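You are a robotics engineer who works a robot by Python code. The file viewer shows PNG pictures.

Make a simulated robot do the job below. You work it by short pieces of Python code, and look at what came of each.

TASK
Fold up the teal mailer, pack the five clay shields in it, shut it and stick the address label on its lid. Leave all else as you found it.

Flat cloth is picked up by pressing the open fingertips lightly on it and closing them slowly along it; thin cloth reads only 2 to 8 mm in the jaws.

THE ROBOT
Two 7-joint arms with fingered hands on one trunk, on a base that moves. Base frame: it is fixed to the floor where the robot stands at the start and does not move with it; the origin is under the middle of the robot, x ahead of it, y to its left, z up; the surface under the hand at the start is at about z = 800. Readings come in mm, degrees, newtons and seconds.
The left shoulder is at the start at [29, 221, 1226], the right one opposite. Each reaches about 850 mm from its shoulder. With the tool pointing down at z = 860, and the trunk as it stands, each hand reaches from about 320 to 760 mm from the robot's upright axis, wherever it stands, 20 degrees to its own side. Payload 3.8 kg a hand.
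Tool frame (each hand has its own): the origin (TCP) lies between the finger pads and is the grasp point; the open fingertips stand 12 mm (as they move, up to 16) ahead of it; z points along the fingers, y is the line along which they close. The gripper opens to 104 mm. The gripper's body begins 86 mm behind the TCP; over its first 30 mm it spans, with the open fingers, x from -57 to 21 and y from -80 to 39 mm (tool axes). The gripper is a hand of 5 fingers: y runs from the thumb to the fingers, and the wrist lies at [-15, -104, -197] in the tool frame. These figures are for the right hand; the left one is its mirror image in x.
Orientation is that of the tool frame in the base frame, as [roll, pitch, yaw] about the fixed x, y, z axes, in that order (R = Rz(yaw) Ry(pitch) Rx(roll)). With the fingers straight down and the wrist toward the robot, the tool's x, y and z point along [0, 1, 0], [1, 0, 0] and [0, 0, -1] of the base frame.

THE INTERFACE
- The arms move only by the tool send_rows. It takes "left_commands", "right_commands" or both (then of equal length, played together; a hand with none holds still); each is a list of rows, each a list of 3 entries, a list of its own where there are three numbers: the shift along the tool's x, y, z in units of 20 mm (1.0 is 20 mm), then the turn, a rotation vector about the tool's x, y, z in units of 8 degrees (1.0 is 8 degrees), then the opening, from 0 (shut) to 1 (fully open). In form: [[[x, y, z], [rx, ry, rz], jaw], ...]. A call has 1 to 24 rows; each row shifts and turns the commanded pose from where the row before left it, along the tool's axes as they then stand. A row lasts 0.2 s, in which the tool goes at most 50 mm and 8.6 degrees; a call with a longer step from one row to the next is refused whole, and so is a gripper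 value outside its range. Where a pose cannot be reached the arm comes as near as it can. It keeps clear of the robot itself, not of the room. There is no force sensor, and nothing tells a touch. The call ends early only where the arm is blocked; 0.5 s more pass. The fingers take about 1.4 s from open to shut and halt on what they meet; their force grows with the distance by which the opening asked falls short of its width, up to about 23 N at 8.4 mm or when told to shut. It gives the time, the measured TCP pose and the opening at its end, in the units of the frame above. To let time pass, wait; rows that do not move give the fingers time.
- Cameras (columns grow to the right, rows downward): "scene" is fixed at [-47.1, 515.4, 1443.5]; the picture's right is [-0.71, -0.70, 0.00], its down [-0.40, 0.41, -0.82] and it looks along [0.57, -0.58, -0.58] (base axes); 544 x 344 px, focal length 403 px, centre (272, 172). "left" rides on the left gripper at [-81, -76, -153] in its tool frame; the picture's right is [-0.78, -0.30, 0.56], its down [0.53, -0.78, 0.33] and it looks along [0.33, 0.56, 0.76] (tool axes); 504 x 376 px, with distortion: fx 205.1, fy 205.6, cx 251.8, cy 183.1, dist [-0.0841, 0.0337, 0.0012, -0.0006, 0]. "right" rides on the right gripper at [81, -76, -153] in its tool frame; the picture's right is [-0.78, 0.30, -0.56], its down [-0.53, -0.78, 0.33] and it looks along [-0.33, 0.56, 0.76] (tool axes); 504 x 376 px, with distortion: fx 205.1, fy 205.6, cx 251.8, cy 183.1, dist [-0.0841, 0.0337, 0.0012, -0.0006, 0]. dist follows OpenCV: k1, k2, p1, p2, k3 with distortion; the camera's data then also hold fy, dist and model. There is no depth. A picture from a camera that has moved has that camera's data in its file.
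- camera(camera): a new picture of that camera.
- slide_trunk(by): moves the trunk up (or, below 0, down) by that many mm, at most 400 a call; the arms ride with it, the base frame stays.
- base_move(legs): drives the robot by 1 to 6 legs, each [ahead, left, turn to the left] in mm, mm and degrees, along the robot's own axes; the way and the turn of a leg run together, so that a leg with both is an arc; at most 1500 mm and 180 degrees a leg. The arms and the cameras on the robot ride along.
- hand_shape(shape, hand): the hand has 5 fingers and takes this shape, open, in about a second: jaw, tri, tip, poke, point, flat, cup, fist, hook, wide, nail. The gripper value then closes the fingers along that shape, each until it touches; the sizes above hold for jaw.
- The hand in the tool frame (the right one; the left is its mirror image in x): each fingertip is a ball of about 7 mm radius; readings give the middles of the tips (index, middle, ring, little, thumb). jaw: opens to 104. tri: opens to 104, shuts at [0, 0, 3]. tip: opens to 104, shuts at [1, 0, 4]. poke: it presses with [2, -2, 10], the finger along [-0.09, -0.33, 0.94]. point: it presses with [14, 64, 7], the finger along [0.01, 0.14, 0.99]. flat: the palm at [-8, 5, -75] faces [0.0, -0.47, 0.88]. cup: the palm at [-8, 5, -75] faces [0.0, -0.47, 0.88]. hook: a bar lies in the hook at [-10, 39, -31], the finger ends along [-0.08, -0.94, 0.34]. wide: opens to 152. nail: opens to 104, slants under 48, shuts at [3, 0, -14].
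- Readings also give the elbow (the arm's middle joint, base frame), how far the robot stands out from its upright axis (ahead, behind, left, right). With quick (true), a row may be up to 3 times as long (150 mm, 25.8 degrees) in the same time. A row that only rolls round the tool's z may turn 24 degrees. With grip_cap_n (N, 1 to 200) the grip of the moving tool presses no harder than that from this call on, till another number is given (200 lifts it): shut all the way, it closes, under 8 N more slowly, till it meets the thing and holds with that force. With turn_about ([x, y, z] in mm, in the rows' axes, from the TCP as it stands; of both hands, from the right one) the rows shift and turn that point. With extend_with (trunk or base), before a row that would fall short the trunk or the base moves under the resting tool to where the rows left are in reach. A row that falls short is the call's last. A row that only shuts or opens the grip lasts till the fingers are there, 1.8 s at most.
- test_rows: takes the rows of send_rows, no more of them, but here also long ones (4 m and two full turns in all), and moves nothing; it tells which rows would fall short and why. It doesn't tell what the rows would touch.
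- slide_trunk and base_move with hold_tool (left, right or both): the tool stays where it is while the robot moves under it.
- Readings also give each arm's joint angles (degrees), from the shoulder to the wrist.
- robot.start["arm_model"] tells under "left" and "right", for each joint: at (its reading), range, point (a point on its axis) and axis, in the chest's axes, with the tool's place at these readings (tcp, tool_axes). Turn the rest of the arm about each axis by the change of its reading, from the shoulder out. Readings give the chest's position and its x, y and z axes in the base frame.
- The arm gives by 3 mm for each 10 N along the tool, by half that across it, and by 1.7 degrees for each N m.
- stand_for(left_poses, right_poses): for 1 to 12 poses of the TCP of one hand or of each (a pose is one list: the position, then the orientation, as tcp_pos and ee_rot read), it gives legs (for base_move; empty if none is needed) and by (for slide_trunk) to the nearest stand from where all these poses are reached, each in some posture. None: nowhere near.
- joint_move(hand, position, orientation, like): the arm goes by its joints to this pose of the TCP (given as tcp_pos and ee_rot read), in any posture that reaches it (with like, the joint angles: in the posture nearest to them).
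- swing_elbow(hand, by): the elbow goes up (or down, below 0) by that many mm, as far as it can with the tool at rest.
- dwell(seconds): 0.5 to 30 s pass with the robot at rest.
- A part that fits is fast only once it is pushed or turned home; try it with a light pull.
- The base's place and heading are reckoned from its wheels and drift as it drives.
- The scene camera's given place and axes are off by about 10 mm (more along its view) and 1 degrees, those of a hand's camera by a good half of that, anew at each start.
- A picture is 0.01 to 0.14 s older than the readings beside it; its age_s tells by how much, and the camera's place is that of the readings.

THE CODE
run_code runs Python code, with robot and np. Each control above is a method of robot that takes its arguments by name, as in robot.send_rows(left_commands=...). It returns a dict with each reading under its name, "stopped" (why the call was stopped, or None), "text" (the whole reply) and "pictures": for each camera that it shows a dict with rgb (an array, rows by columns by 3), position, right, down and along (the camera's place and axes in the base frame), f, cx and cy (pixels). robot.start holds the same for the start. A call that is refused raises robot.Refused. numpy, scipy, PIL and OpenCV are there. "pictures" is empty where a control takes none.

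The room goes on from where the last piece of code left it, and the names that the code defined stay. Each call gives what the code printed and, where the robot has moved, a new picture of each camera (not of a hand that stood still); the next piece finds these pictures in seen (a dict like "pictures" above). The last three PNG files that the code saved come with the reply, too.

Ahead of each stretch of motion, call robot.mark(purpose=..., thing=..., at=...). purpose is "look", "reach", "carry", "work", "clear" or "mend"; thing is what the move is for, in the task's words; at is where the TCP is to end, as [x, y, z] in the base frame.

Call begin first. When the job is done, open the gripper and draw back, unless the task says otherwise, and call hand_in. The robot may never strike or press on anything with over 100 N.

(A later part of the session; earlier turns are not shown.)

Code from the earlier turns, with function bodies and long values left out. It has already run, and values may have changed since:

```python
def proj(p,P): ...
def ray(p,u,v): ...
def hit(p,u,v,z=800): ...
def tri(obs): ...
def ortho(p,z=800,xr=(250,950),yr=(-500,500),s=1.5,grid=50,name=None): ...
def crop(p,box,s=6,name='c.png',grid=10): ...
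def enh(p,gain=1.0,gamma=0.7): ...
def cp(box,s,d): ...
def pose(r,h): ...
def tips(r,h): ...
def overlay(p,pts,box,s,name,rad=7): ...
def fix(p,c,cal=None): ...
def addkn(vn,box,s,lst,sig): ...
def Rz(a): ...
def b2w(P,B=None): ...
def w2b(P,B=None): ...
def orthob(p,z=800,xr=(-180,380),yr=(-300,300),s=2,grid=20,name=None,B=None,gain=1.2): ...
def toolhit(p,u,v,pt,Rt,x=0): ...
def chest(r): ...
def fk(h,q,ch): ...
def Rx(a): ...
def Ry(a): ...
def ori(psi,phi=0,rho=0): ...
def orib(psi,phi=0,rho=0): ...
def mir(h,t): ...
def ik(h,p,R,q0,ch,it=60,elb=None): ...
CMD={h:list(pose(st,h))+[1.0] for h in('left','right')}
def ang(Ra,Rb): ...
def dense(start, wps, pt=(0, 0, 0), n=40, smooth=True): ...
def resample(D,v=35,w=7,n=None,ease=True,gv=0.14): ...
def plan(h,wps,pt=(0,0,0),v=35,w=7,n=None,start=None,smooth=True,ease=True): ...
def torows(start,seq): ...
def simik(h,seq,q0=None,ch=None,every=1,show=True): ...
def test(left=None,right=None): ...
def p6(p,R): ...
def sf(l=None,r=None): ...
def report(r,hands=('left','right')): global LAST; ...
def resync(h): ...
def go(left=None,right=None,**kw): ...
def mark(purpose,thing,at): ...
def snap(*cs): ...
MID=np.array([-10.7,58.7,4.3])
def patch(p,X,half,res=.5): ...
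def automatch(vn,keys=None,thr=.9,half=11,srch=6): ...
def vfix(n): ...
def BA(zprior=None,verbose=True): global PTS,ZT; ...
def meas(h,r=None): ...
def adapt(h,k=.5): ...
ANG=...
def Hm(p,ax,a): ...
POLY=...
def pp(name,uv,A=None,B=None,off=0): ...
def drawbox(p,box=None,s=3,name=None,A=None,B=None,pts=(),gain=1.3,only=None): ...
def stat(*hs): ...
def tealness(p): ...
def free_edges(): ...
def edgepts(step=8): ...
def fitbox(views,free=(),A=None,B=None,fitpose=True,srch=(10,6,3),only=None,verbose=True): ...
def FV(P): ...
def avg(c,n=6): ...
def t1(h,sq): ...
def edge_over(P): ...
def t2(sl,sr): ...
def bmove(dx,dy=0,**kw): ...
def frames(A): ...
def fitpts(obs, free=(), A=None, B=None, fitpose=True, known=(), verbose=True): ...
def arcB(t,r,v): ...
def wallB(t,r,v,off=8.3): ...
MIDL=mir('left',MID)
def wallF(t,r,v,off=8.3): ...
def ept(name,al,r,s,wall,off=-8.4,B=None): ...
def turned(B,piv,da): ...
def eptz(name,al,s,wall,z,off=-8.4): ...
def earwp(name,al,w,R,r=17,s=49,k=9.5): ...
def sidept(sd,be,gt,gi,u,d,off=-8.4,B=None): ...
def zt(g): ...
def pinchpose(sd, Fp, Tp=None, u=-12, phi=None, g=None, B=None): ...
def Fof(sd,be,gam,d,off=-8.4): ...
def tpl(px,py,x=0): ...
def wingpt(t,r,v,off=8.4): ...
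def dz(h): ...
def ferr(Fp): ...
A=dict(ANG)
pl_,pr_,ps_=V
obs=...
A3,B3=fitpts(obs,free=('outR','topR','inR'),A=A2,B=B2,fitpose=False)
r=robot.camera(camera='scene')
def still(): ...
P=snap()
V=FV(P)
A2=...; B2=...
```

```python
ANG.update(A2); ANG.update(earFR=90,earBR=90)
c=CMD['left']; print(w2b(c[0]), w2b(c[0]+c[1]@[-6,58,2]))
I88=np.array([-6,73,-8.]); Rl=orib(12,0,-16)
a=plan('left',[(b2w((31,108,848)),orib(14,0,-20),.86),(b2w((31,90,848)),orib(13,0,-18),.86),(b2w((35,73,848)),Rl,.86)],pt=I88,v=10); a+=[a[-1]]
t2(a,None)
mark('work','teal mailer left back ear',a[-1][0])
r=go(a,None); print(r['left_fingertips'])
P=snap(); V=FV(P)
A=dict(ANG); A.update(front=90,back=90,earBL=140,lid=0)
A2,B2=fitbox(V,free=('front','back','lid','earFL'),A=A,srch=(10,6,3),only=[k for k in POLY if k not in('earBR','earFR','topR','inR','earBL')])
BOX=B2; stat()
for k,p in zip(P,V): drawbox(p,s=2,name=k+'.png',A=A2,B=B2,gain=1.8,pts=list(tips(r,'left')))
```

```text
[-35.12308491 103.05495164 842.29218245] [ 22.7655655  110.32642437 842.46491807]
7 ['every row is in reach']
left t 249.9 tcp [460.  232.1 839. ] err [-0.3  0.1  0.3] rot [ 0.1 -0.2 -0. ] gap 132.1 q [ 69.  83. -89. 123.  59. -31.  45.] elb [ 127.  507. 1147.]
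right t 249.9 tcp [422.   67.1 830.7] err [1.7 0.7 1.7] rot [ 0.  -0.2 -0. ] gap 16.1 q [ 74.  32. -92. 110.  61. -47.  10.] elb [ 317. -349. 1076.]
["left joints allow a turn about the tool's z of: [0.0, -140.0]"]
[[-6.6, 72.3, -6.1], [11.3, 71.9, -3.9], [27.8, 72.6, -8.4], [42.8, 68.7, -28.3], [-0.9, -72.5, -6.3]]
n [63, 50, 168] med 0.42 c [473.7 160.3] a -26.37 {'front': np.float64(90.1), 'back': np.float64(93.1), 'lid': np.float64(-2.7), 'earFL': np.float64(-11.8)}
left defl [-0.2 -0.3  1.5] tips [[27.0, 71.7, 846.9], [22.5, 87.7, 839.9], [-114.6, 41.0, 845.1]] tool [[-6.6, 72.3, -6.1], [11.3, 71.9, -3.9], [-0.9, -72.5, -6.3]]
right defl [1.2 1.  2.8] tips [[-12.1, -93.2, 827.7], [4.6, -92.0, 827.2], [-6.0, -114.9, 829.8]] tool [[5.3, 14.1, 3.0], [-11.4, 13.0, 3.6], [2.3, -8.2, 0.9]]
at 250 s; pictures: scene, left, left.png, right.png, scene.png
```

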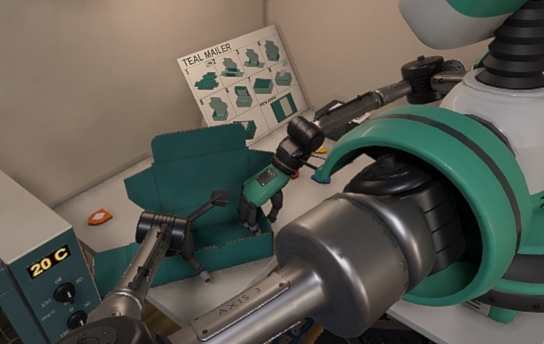

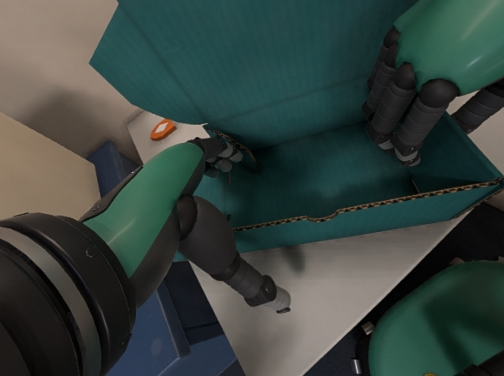

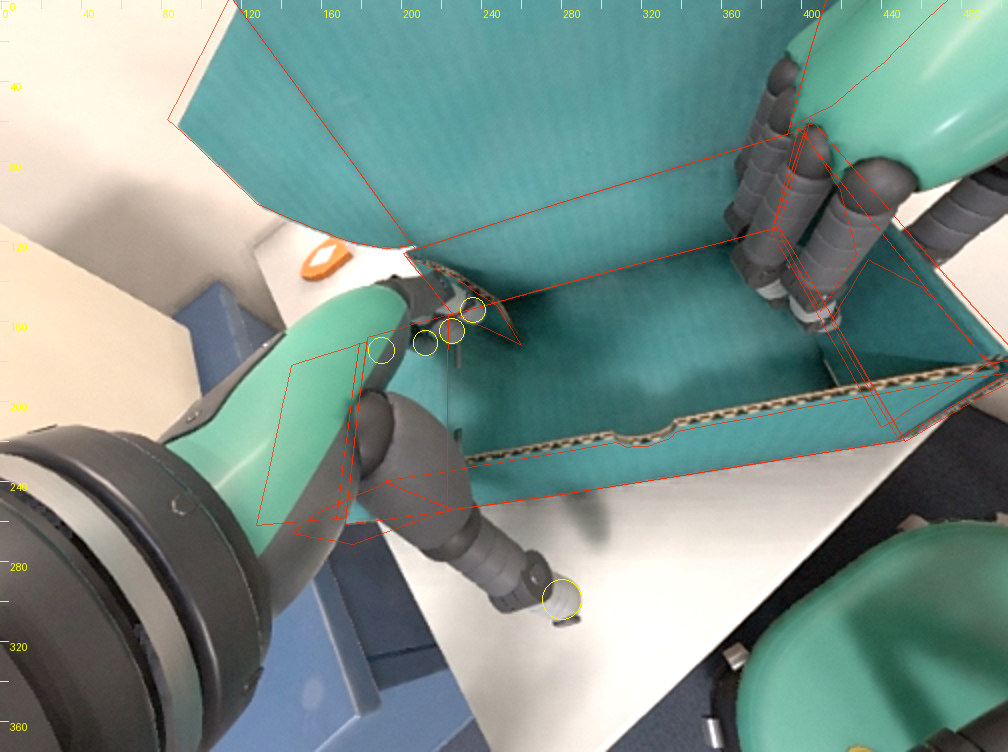

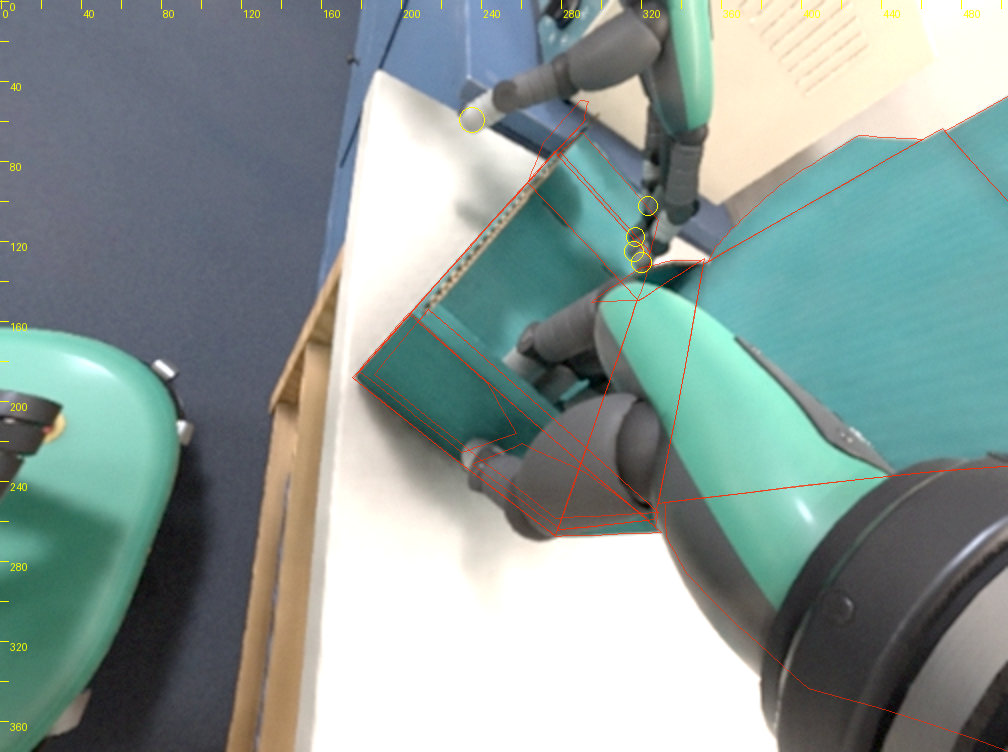

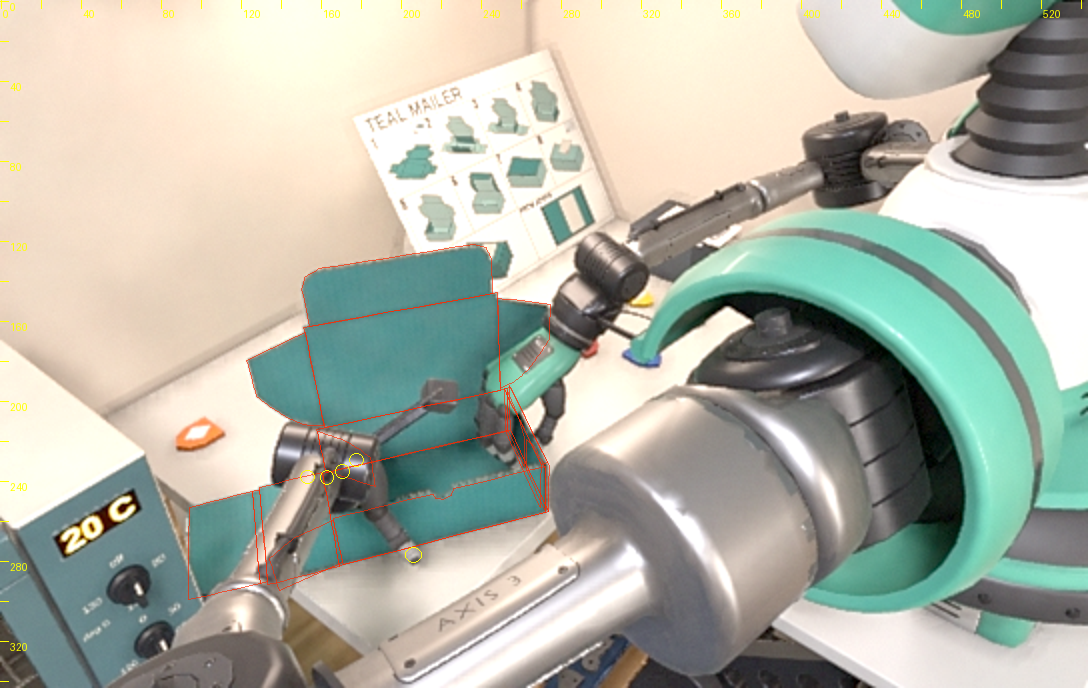

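```python
ANG.update(A2); ANG.update(earBL=82,earFL=0,front=91,back=91,lid=0)
BN=dict(c=np.array([500.,120,0]),a=15.)
RW=ori(BN['a']-78,0); pW=b2w((-105,150,905),BN)-RW@MIDL
a=plan('left',[(b2w((22,98,852)),orib(13,0,-14),.84),(b2w((18,122,880)),orib(10,0,-10),.8),(b2w((0,125,905)),orib(0,0,-4),.76),(pW+RW@I88,RW,.7)],pt=I88,v=34,w=8)
R90=orib(90,0)
b=plan('right',[(b2w((-6,-100,826)),R90,.2),(b2w((-6,-100,816)),R90,.2)],n=4,ease=False)
b+=plan('right',[(b2w((-6,-104,816)),R90,0.)],n=2,ease=False,start=b[-1]); b+=[b[-1]]*3
sR=[CMD['right']]*4+b
t2(a,sR); simik('left',a,every=3)
mark('work','teal mailer right side wall',b[-1][0])
r=go(a,sR); print(r['right_fingertips'])
r=robot.hand_shape(shape='jaw',hand='left'); CMD['left'][2]=1.; report(r); print(r['right_fingertips'])
P=snap(); V=FV(P)
A2,B2=fitbox(V,free=('front','back','lid','earFL'),srch=(10,6,3),only=[k for k in POLY if k not in('earBR','earFR','topR','inR','earBL')])
BOX=B2; stat()
for k,p in zip(P,V): drawbox(p,s=2,name=k+'.png',A=A2,B=B2,gain=1.8)
```

```text
13 ['every row is in reach']
0 [464. 248. 840.] q [ 69.  84. -89. 121.  63. -30.  39.] e0.0 elb [ 125.  507. 1151.] wr [ 376.  335. 1027.]
3 [467. 309. 896.] q [ 76.  91. -85. 120.  84. -39.   4.] e0.0 elb [  95.  513. 1172.] wr [ 386.  381. 1091.]
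6 [400. 314. 907.] q [ 76. 101. -85. 125. 107. -43. -36.] e0.0 elb [  46.  512. 1190.] wr [ 346.  407. 1103.]
9 [324. 285. 909.] q [ 76. 111. -88. 137. 112. -45. -51.] e0.0 elb [  -1.  503. 1206.] wr [ 290.  385. 1107.]
left t 252.8 tcp [323.6 284.4 910.2] err [ 0.  -0.8  0.9] rot [-0.  -0.1  0.2] gap 105.8 q [ 81. 112. -91. 138. 111. -48. -50.] elb [  -8.  503. 1197.]
right t 252.8 tcp [423.8  69.9 816. ] err [1.7 0.1 0. ] rot [ 0.   0.1 -0. ] gap 12.8 q [ 72.  31. -92. 110.  51. -49.  24.] elb [ 312. -346. 1061.]
["left joints allow a turn about the tool's z of: [180.0, -10.0]", "right joints allow a turn about the tool's z of: [150.0, -180.0]"]
[[6.2, 13.1, 3.0], [-11.2, 12.1, 2.6], [-27.1, 11.4, -1.3], [-42.3, 12.1, -13.0], [1.8, -6.0, 0.1]]
left t 253.7 tcp [323.8 284.4 910.1] err [ 0.2 -0.8  0.8] rot [-0.  -0.1  0.2] gap 94.3 q [ 81. 112. -91. 138. 111. -48. -50.] elb [  -8.  503. 1197.]
right t 253.7 tcp [423.9  69.8 816. ] err [1.8 0.  0. ] rot [-0.  0. -0.] gap 12.3 q [ 72.  31. -92. 110.  51. -49.  24.] elb [ 311. -348. 1063.]
[[6.2, 13.1, 3.0], [-11.2, 12.1, 2.6], [-27.1, 11.4, -1.3], [-42.3, 12.1, -13.0], [1.8, -6.0, 0.1]]
n [105, 72, 127] med 0.57 c [482.6 162.3] a -29.82 {'front': np.float64(90.5), 'back': np.float64(91.6), 'lid': np.float64(-0.3), 'earFL': np.float64(0.6)}
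left defl [-0.  -1.2  1.1] tips [[-153.0, -9.7, 907.9], [-142.1, 3.2, 906.5], [-249.4, 59.5, 909.0]] tool [[-6.0, 58.1, 2.3], [10.7, 60.2, 3.7], [-0.4, -60.4, 1.0]]
right defl [1.1 0.2 0. ] tips [[-11.9, -96.7, 813.0], [5.5, -96.7, 813.4], [-6.4, -115.5, 815.9]] tool [[6.2, 13.1, 3.0], [-11.2, 12.1, 2.6], [1.8, -6.0, 0.1]]
at 254 s; pictures: scene, right, left, left.png, right.png, scene.png
```

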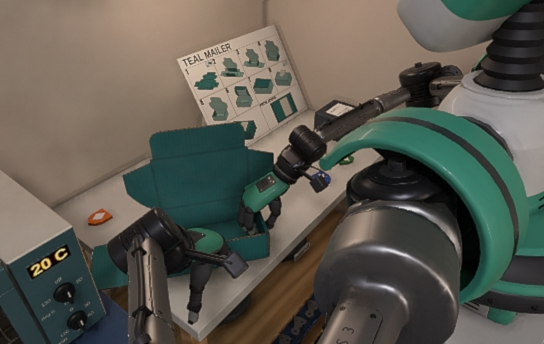

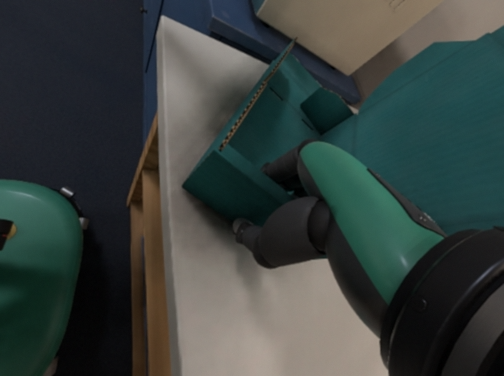

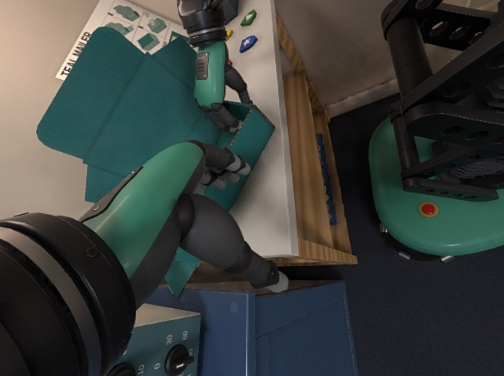

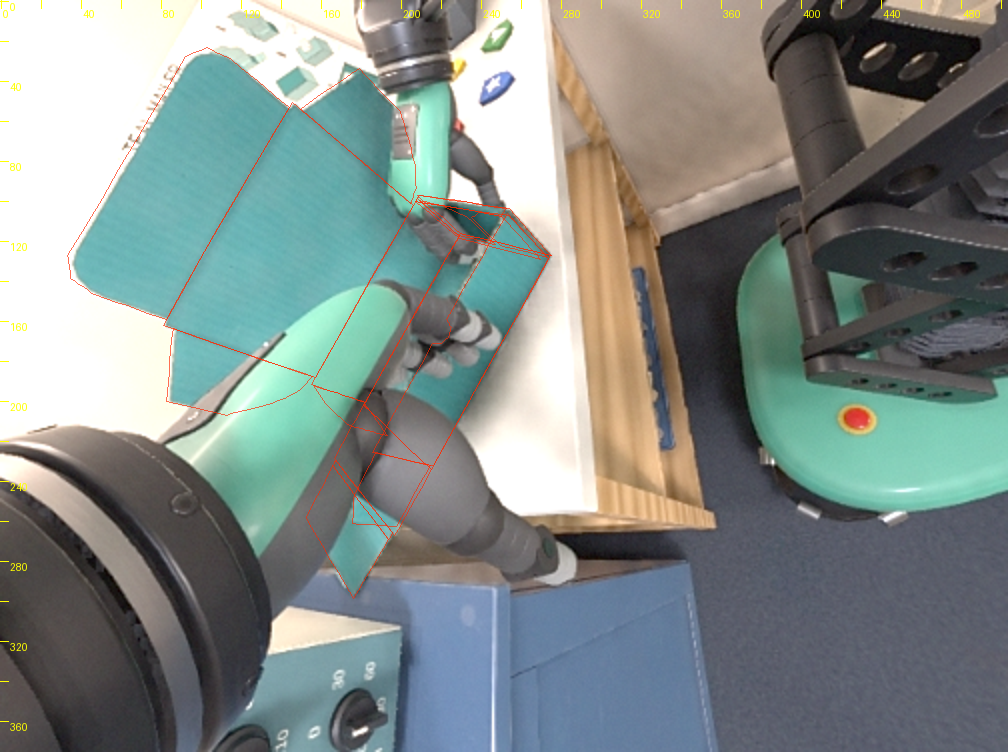

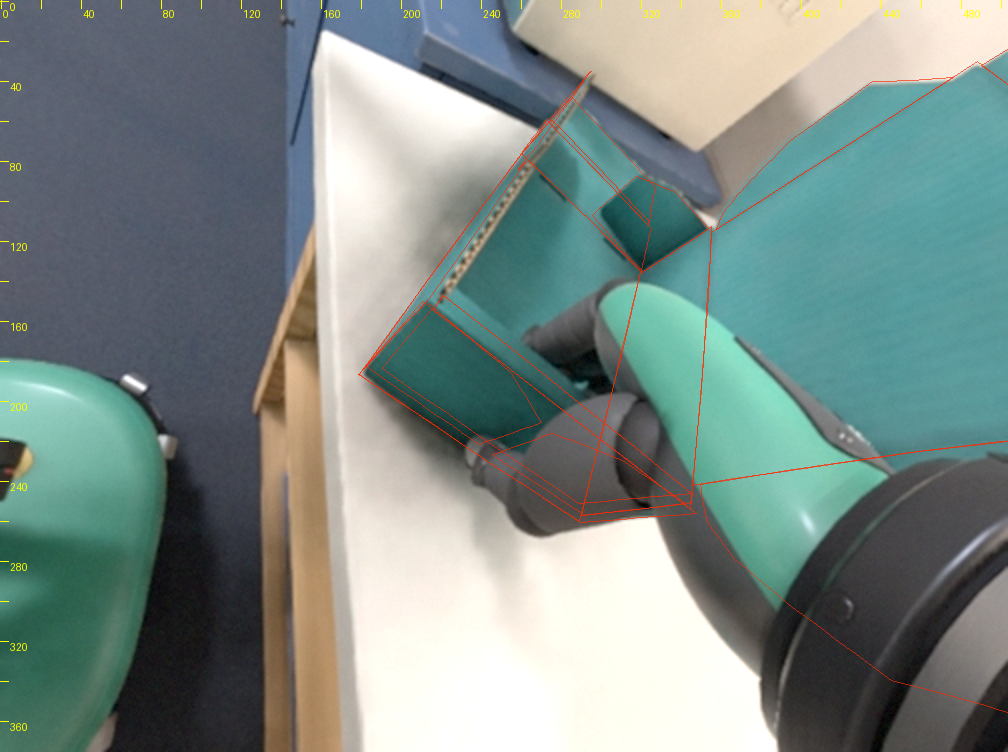

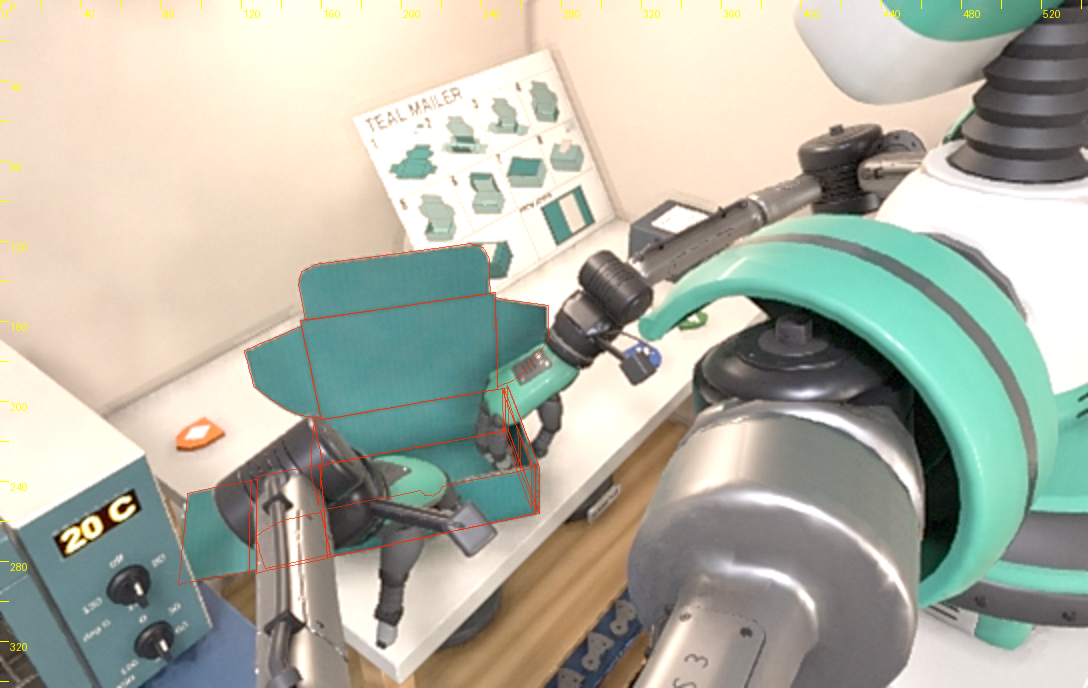

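```python
ANG.update(A2)
pl_,pr_,ps_=V
crop(enh(pl_,1.3),(130,230,360,376),4,'left.png'); crop(enh(pr_,1.5),(140,0,380,130),4,'right.png')
print('cab corner',tri([(pl_,253.5,292.5),(pr_,208.5,28)]) if True else '')
for px in((253.5,292.5),(170,285),(253,370)): print(hit(pl_,*px,818).round(), hit(pl_,*px,800).round())
for px in((208.5,28),(280,62),(355,95)): print(hit(pr_,*px,818).round(), hit(pr_,*px,800).round())
print(pp('inL',[(-61,247.5),(61,247.5)]).round())
```

```text
cab corner (array([404.12498006, 373.36478789, 778.8805261 ]), [1.0241079188772277, 1.0241079188774123])
[377. 366. 818.] [389. 369. 800.]
[557. 384. 818.] [582. 389. 800.]
[369. 449. 818.] [380. 459. 800.]
[389. 305. 818.] [396. 337. 800.]
[509. 323. 818.] [531. 357. 800.]
[758. 379. 818.] [809. 420. 800.]
[[553. 407. 802.]
 [659. 347. 802.]]
at 254 s; pictures: left.png, right.png
```

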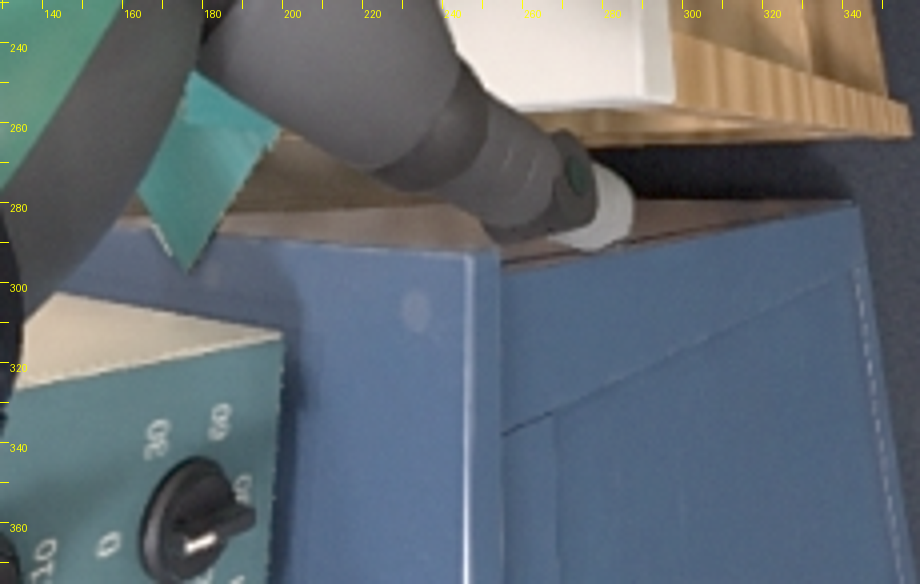

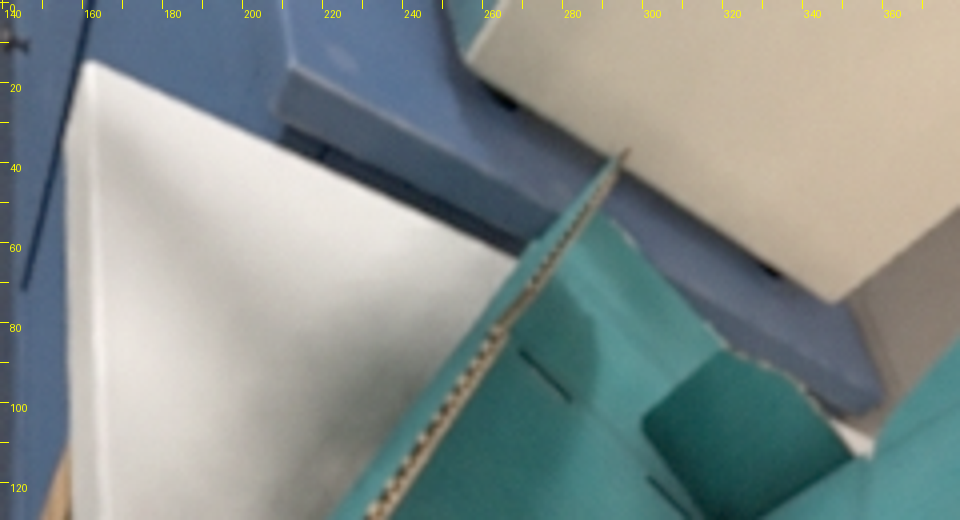

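```python
print(tri([(pl_,246.5,293),(pr_,212,16.5)]))
BN=dict(c=np.array([498.,125,0]),a=15.)
c=CMD['right']; pb=w2b(c[0]); da=BN['a']-BOX['a']; print(pb,da)
pN=b2w((-6,-105,816),BN)
s=plan('right',[(pN,Rz(da+1.5)@c[1],0)],v=16,w=5.5)
t2(None,s); simik('right',s,every=3)
mark('carry','teal mailer',pN)
r=go(None,s)
P=snap(); V=FV(P)
A2,B2=fitbox(V,free=('front','back','lid','earFL'),B=BN,srch=(20,14,10,6,3),only=[k for k in POLY if k not in('earBR','earFR','topR','inR','earBL')])
BOX=B2; stat()
for k,p in zip(P,V): drawbox(p,s=2,name=k+'.png',A=A2,B=B2,gain=1.6)
```

```text
(array([402.50508582, 372.36866231, 797.85641199]), [0.029991497017063978, 0.029991497017059332])
[  -6.47773684 -110.35175652  816.        ] 44.81835321560287
10 ['every row is in reach']
0 [428.  67. 816.] q [ 73.  31. -93. 109.  55. -47.  18.] e0.0 elb [ 315. -348. 1067.] wr [ 399.  -34. 1013.]
3 [460.  51. 816.] q [ 77.  30. -94.  98.  82. -43. -17.] e0.0 elb [ 323. -346. 1083.] wr [ 460.  -54. 1013.]
6 [492.  35. 816.] q [ 76.  26. -89.  84. 101. -53. -50.] e0.0 elb [ 329. -327. 1079.] wr [ 520.  -67. 1013.]
9 [519.  22. 816.] q [ 76.  20. -86.  69. 109. -65. -71.] e0.0 elb [ 339. -297. 1076.] wr [ 569.  -71. 1013.]
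left t 256.6 tcp [324.  284.4 910.1] err [ 0.4 -0.8  0.8] rot [-0.  -0.1  0.2] gap 96.5 q [ 81. 112. -91. 138. 111. -48. -50.] elb [  -8.  503. 1197.]
right t 256.6 tcp [518.4  23.1 815.3] err [-1.   1.1 -0.7] rot [-0.   0.1 -0. ] gap 11.7 q [ 76.  21. -85.  70. 108. -65. -71.] elb [ 338. -297. 1072.]
["right joints allow a turn about the tool's z of: [230.0, -60.0]"]
n [104, 55, 116] med 0.51 c [507.6 131.5] a 9.51 {'front': np.float64(89.4), 'back': np.float64(91.0), 'lid': np.float64(0.9), 'earFL': np.float64(-3.5)}
left defl [-0.6 -0.9  1. ] tips [[-143.8, 124.0, 907.9], [-127.5, 128.3, 905.9], [-174.5, 238.6, 909.0]] tool [[-6.0, 58.1, 2.3], [10.9, 59.0, 4.3], [-0.4, -60.4, 1.0]]
right defl [-1.2  0.4 -0. ] tips [[-15.0, -96.7, 812.2], [1.3, -96.5, 813.1], [-6.2, -115.7, 814.2]] tool [[5.5, 13.2, 3.1], [-10.6, 10.4, 2.2], [0.3, -7.1, 1.1]]
at 258 s; pictures: scene, right, left, left.png, right.png, scene.png
```

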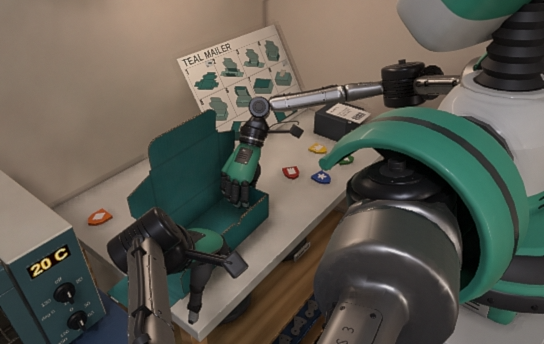

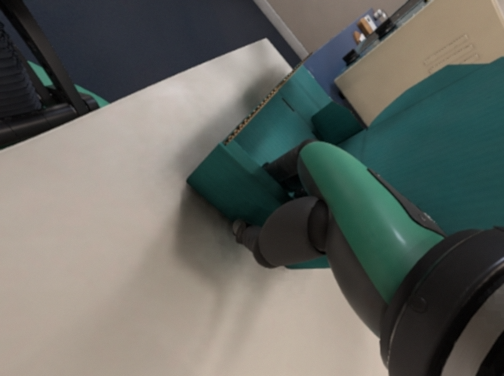

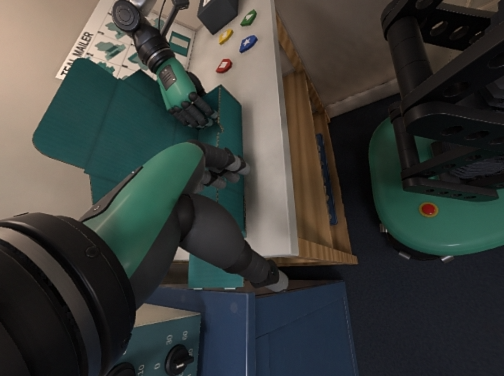

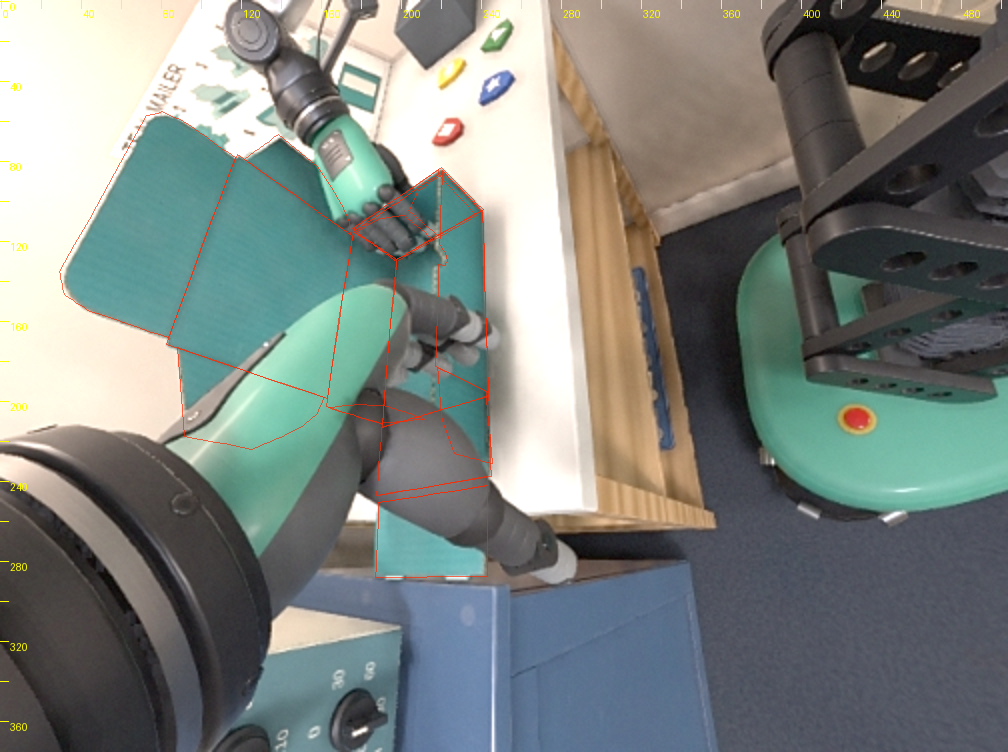

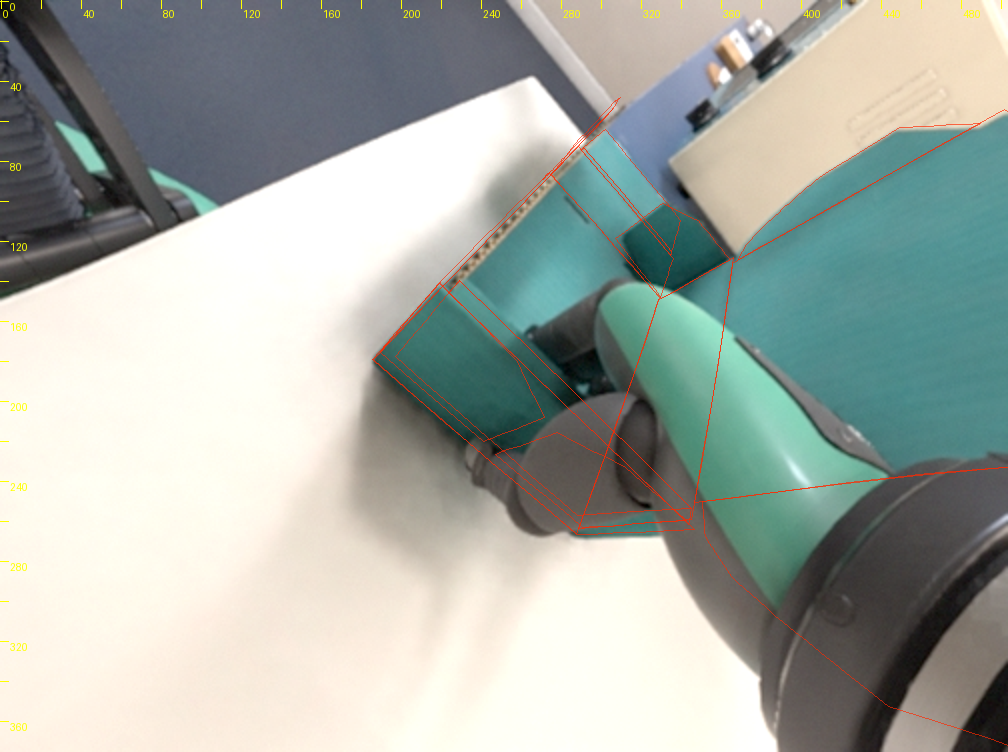

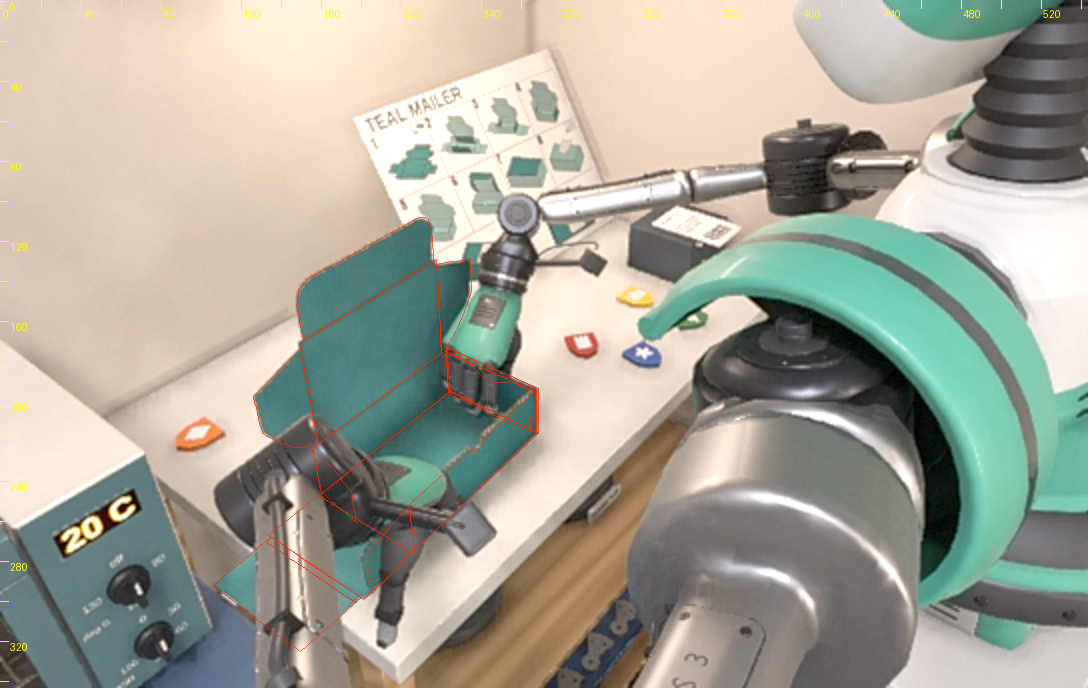

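```python
ANG.update(A2)
c=CMD['right']
s=plan('right',[(c[0]+[-5,-2,0],Rz(5)@c[1],0)],n=3,ease=False)
r=go(None,s)
P=snap(); V=FV(P)
BT=turned(BOX,(-6,-105),5); BT['c']=BT['c']+[-5,-2,0]
A2,B2=fitbox(V,free=('front','back','lid','earFL'),B=BT,srch=(12,8,6,3),only=[k for k in POLY if k not in('earBR','earFR','topR','inR','earBL')])
BOX=B2; ANG.update(A2); print(pp('inL',[(-61,247.5),(61,247.5)]).round())
c=CMD['right']; pb=w2b(c[0]); print(pb)
Rp=orib(90,-2); pP=b2w((2,-31,816))-Rp@MID
s=plan('right',[(b2w((pb[0],pb[1]+2,820)),orib(94,0),.3),(pP+[0,0,2],Rp,1)],n=8,ease=False)
s+=plan('right',[(b2w((2,-31,801.5)),Rp,1)],pt=MID,n=3,start=s[-1],ease=False)
t2(None,s)
mark('reach','teal mailer base',s[-1][0])
r=go(None,s)
P=snap(); V=FV(P)
A2,B2=fitbox(V,free=('front','back','lid','earFL'),srch=(10,6,3),only=[k for k in POLY if k not in('earBR','earFR','topR','inR','earBL')])
BOX=B2; stat()
for k,p in zip(P,V):
    if k=='scene': drawbox(p,box=(190,150,290,250),s=9,name=k+'.png',A=A2,gain=2.2)
    if k=='left': drawbox(p,box=(150,60,260,170),s=8,name=k+'.png',A=A2,gain=2.2)
    if k=='right': drawbox(p,s=2,name=k+'.png',A=A2,gain=1.8)
```

```text
left t 261.0 tcp [323.9 284.5 910.1] err [ 0.3 -0.7  0.8] rot [-0.  -0.1  0.2] gap 96.5 q [ 81. 112. -91. 138. 111. -48. -50.] elb [  -8.  503. 1197.]
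right t 261.0 tcp [515.6  18.3 817.4] err [ 1.2 -1.7  1.4] rot [-0.1 -0.2  0.1] gap 12.0 q [ 75.  20. -84.  68. 108. -69. -76.] elb [ 339. -295. 1074.]
["right joints allow a turn about the tool's z of: [240.0, -60.0]"]
n [117, 52, 129] med 0.39 c [493.1 127.2] a 14.84 {'front': np.float64(89.5), 'back': np.float64(90.9), 'lid': np.float64(0.4), 'earFL': np.float64(-2.9)}
[[371. 351. 802.]
 [489. 382. 802.]]
[  -6.8634343  -109.02710248  816.        ]
11 ['every row is in reach']
left t 266.2 tcp [322.  283.8 910.9] err [-1.6 -1.4  1.6] rot [-0.  -0.1  0.2] gap 96.5 q [ 81. 112. -91. 138. 111. -48. -50.] elb [  -9.  501. 1196.]
right t 266.2 tcp [510.3  39.  815.4] err [2.7 0.6 7.6] rot [ 1.4 -0.2 -0.2] gap 93.5 q [ 76.  21. -87.  75. 104. -60. -62.] elb [ 338. -302. 1073.]
["right joints allow a turn about the tool's z of: [220.0, -60.0]"]
n [99, 64, 90] med 0.62 c [494.6 125.1] a 14.72 {'front': np.float64(80.4), 'back': np.float64(87.0), 'lid': np.float64(14.5), 'earFL': np.float64(-2.3)}
left defl [-1.1 -1.2  1.7] tips [[-119.9, 139.4, 908.7], [-103.2, 142.1, 906.7], [-140.0, 256.3, 909.8]] tool [[-6.0, 58.1, 2.3], [10.9, 59.0, 4.3], [-0.4, -60.4, 1.0]]
right defl [ 2.8 -0.7  7.7] tips [[-12.7, -29.1, 811.2], [3.3, -31.7, 811.6], [-7.5, -149.3, 814.9]] tool [[6.2, 58.2, 3.4], [-9.8, 55.6, 3.2], [0.7, -62.1, 1.3]]
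at 268 s; pictures: scene, right, left.png, right.png, scene.png
```

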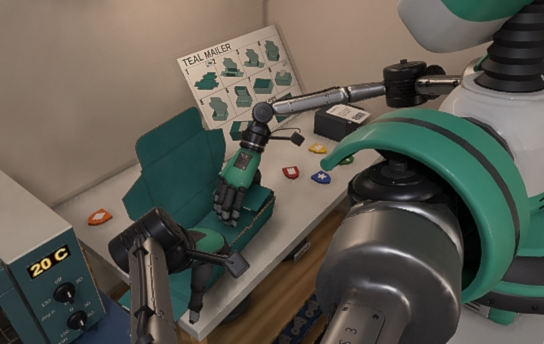

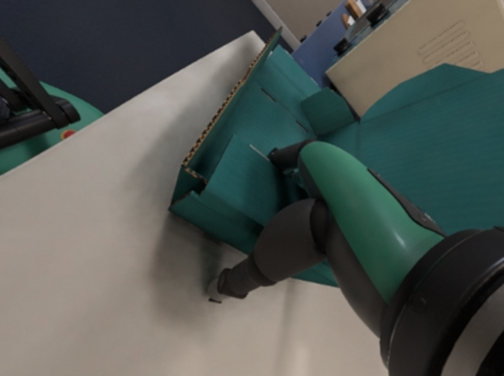

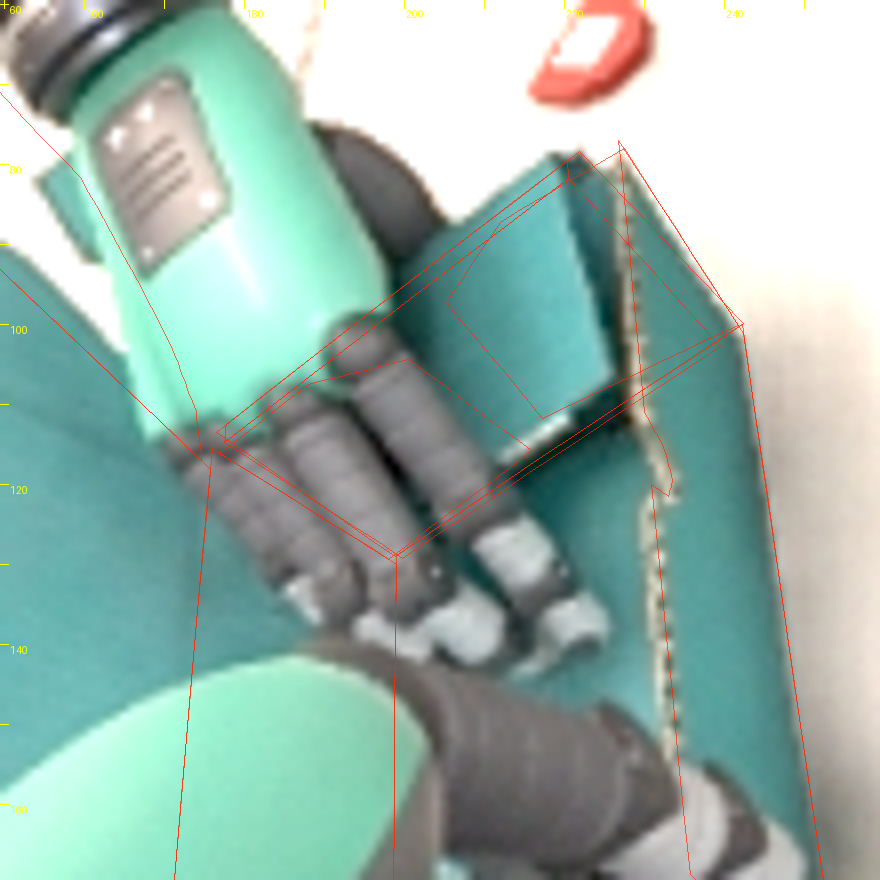

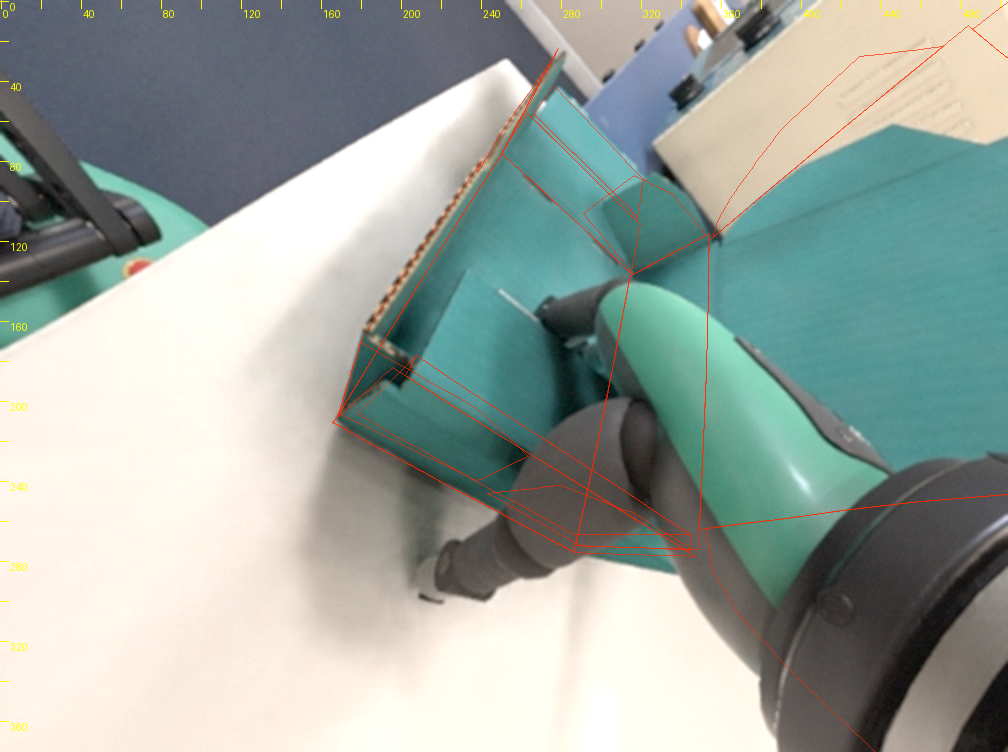

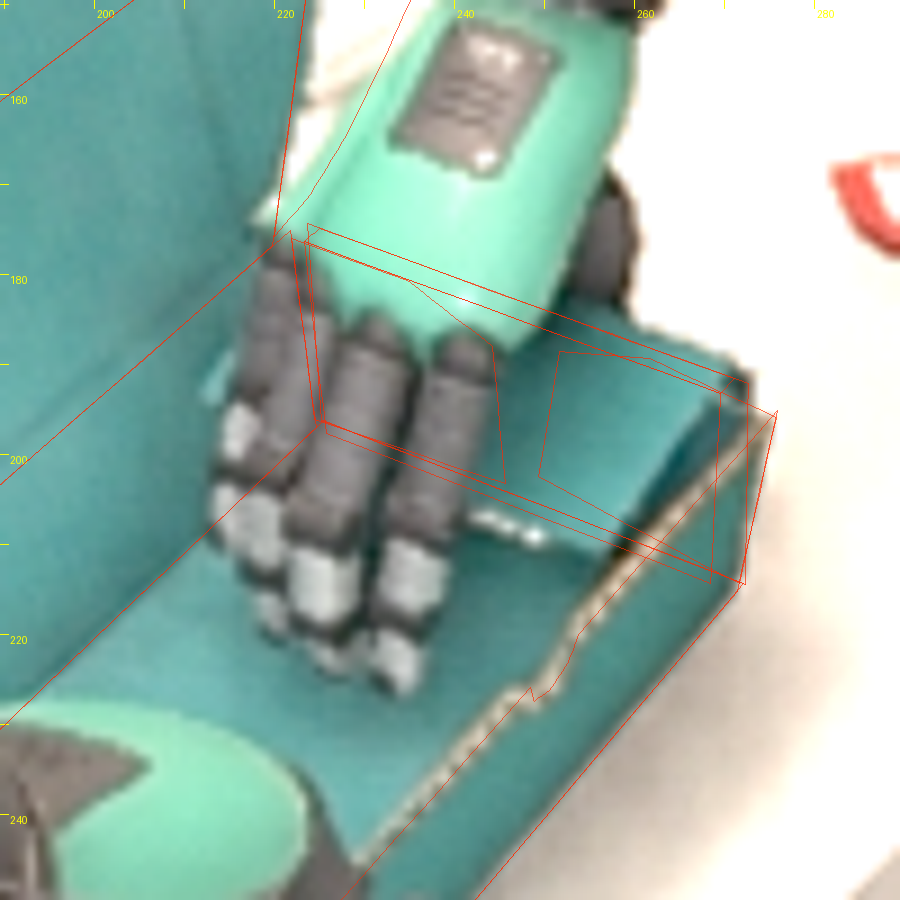

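```python
A=dict(ANG); A.update(front=79,back=74,lid=0,earBL=75,earFL=0,outR=85,topR=52,inR=68)
A2,B2=fitbox(V,free=('front','back','lid','earBL'),A=A,B=BOX,srch=(14,10,6,3),only=[k for k in POLY if k not in('earBR','earFR','topR','inR','outR')])
pl_,pr_,ps_=V
obs=[(pl_,'inR',(-63.5,-183),(218.5,78.7)),(pl_,'inR',(-61,-247.5),(226,106)),(pr_,'inR',(-61,-247.5),(233,134.5)),(pr_,'inR',(-63.5,-183),(207,182)),(pr_,'outR',(-67.5,-176),(193.5,189.5)),(ps_,'inR',(-61,-247.5),(257.5,211))]
A3,B3=fitpts(obs,free=('outR','topR','inR'),A=A2,B=B2,fitpose=False)
BOX=B2; ANG.update(A3); print(w2b(pp('inR',(0,-247.5))),w2b(pp('outR',(0,-176)))); stat()
for k,p in zip(P,V): drawbox(p,s=2,name=k+'.png',gain=1.6)
```

```text
n [110, 64, 129] med 0.55 c [494.2 125.9] a 14.67 {'front': np.float64(80.6), 'back': np.float64(78.7), 'lid': np.float64(1.2), 'earBL': np.float64(20.7)}
res [1.  0.7 3.4 1.  1.8 1.7] c [494.2 125.9] a 14.67 {'outR': 86.4, 'topR': 37.3, 'inR': 75.7}
[ -0.24574013 -48.00696188 853.73107362] [  -0.31990225 -112.72198951  869.3430378 ]
left defl [-1.1 -1.2  1.7] tips [[-119.8, 138.3, 908.7], [-103.1, 141.1, 906.7], [-140.1, 255.2, 909.8]] tool [[-6.0, 58.1, 2.3], [10.9, 59.0, 4.3], [-0.4, -60.4, 1.0]]
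right defl [ 2.8 -0.7  7.7] tips [[-12.5, -30.0, 811.2], [3.5, -32.6, 811.6], [-7.2, -150.3, 814.9]] tool [[6.2, 58.2, 3.4], [-9.8, 55.6, 3.2], [0.7, -62.1, 1.3]]
at 268 s; pictures: left.png, right.png, scene.png
```

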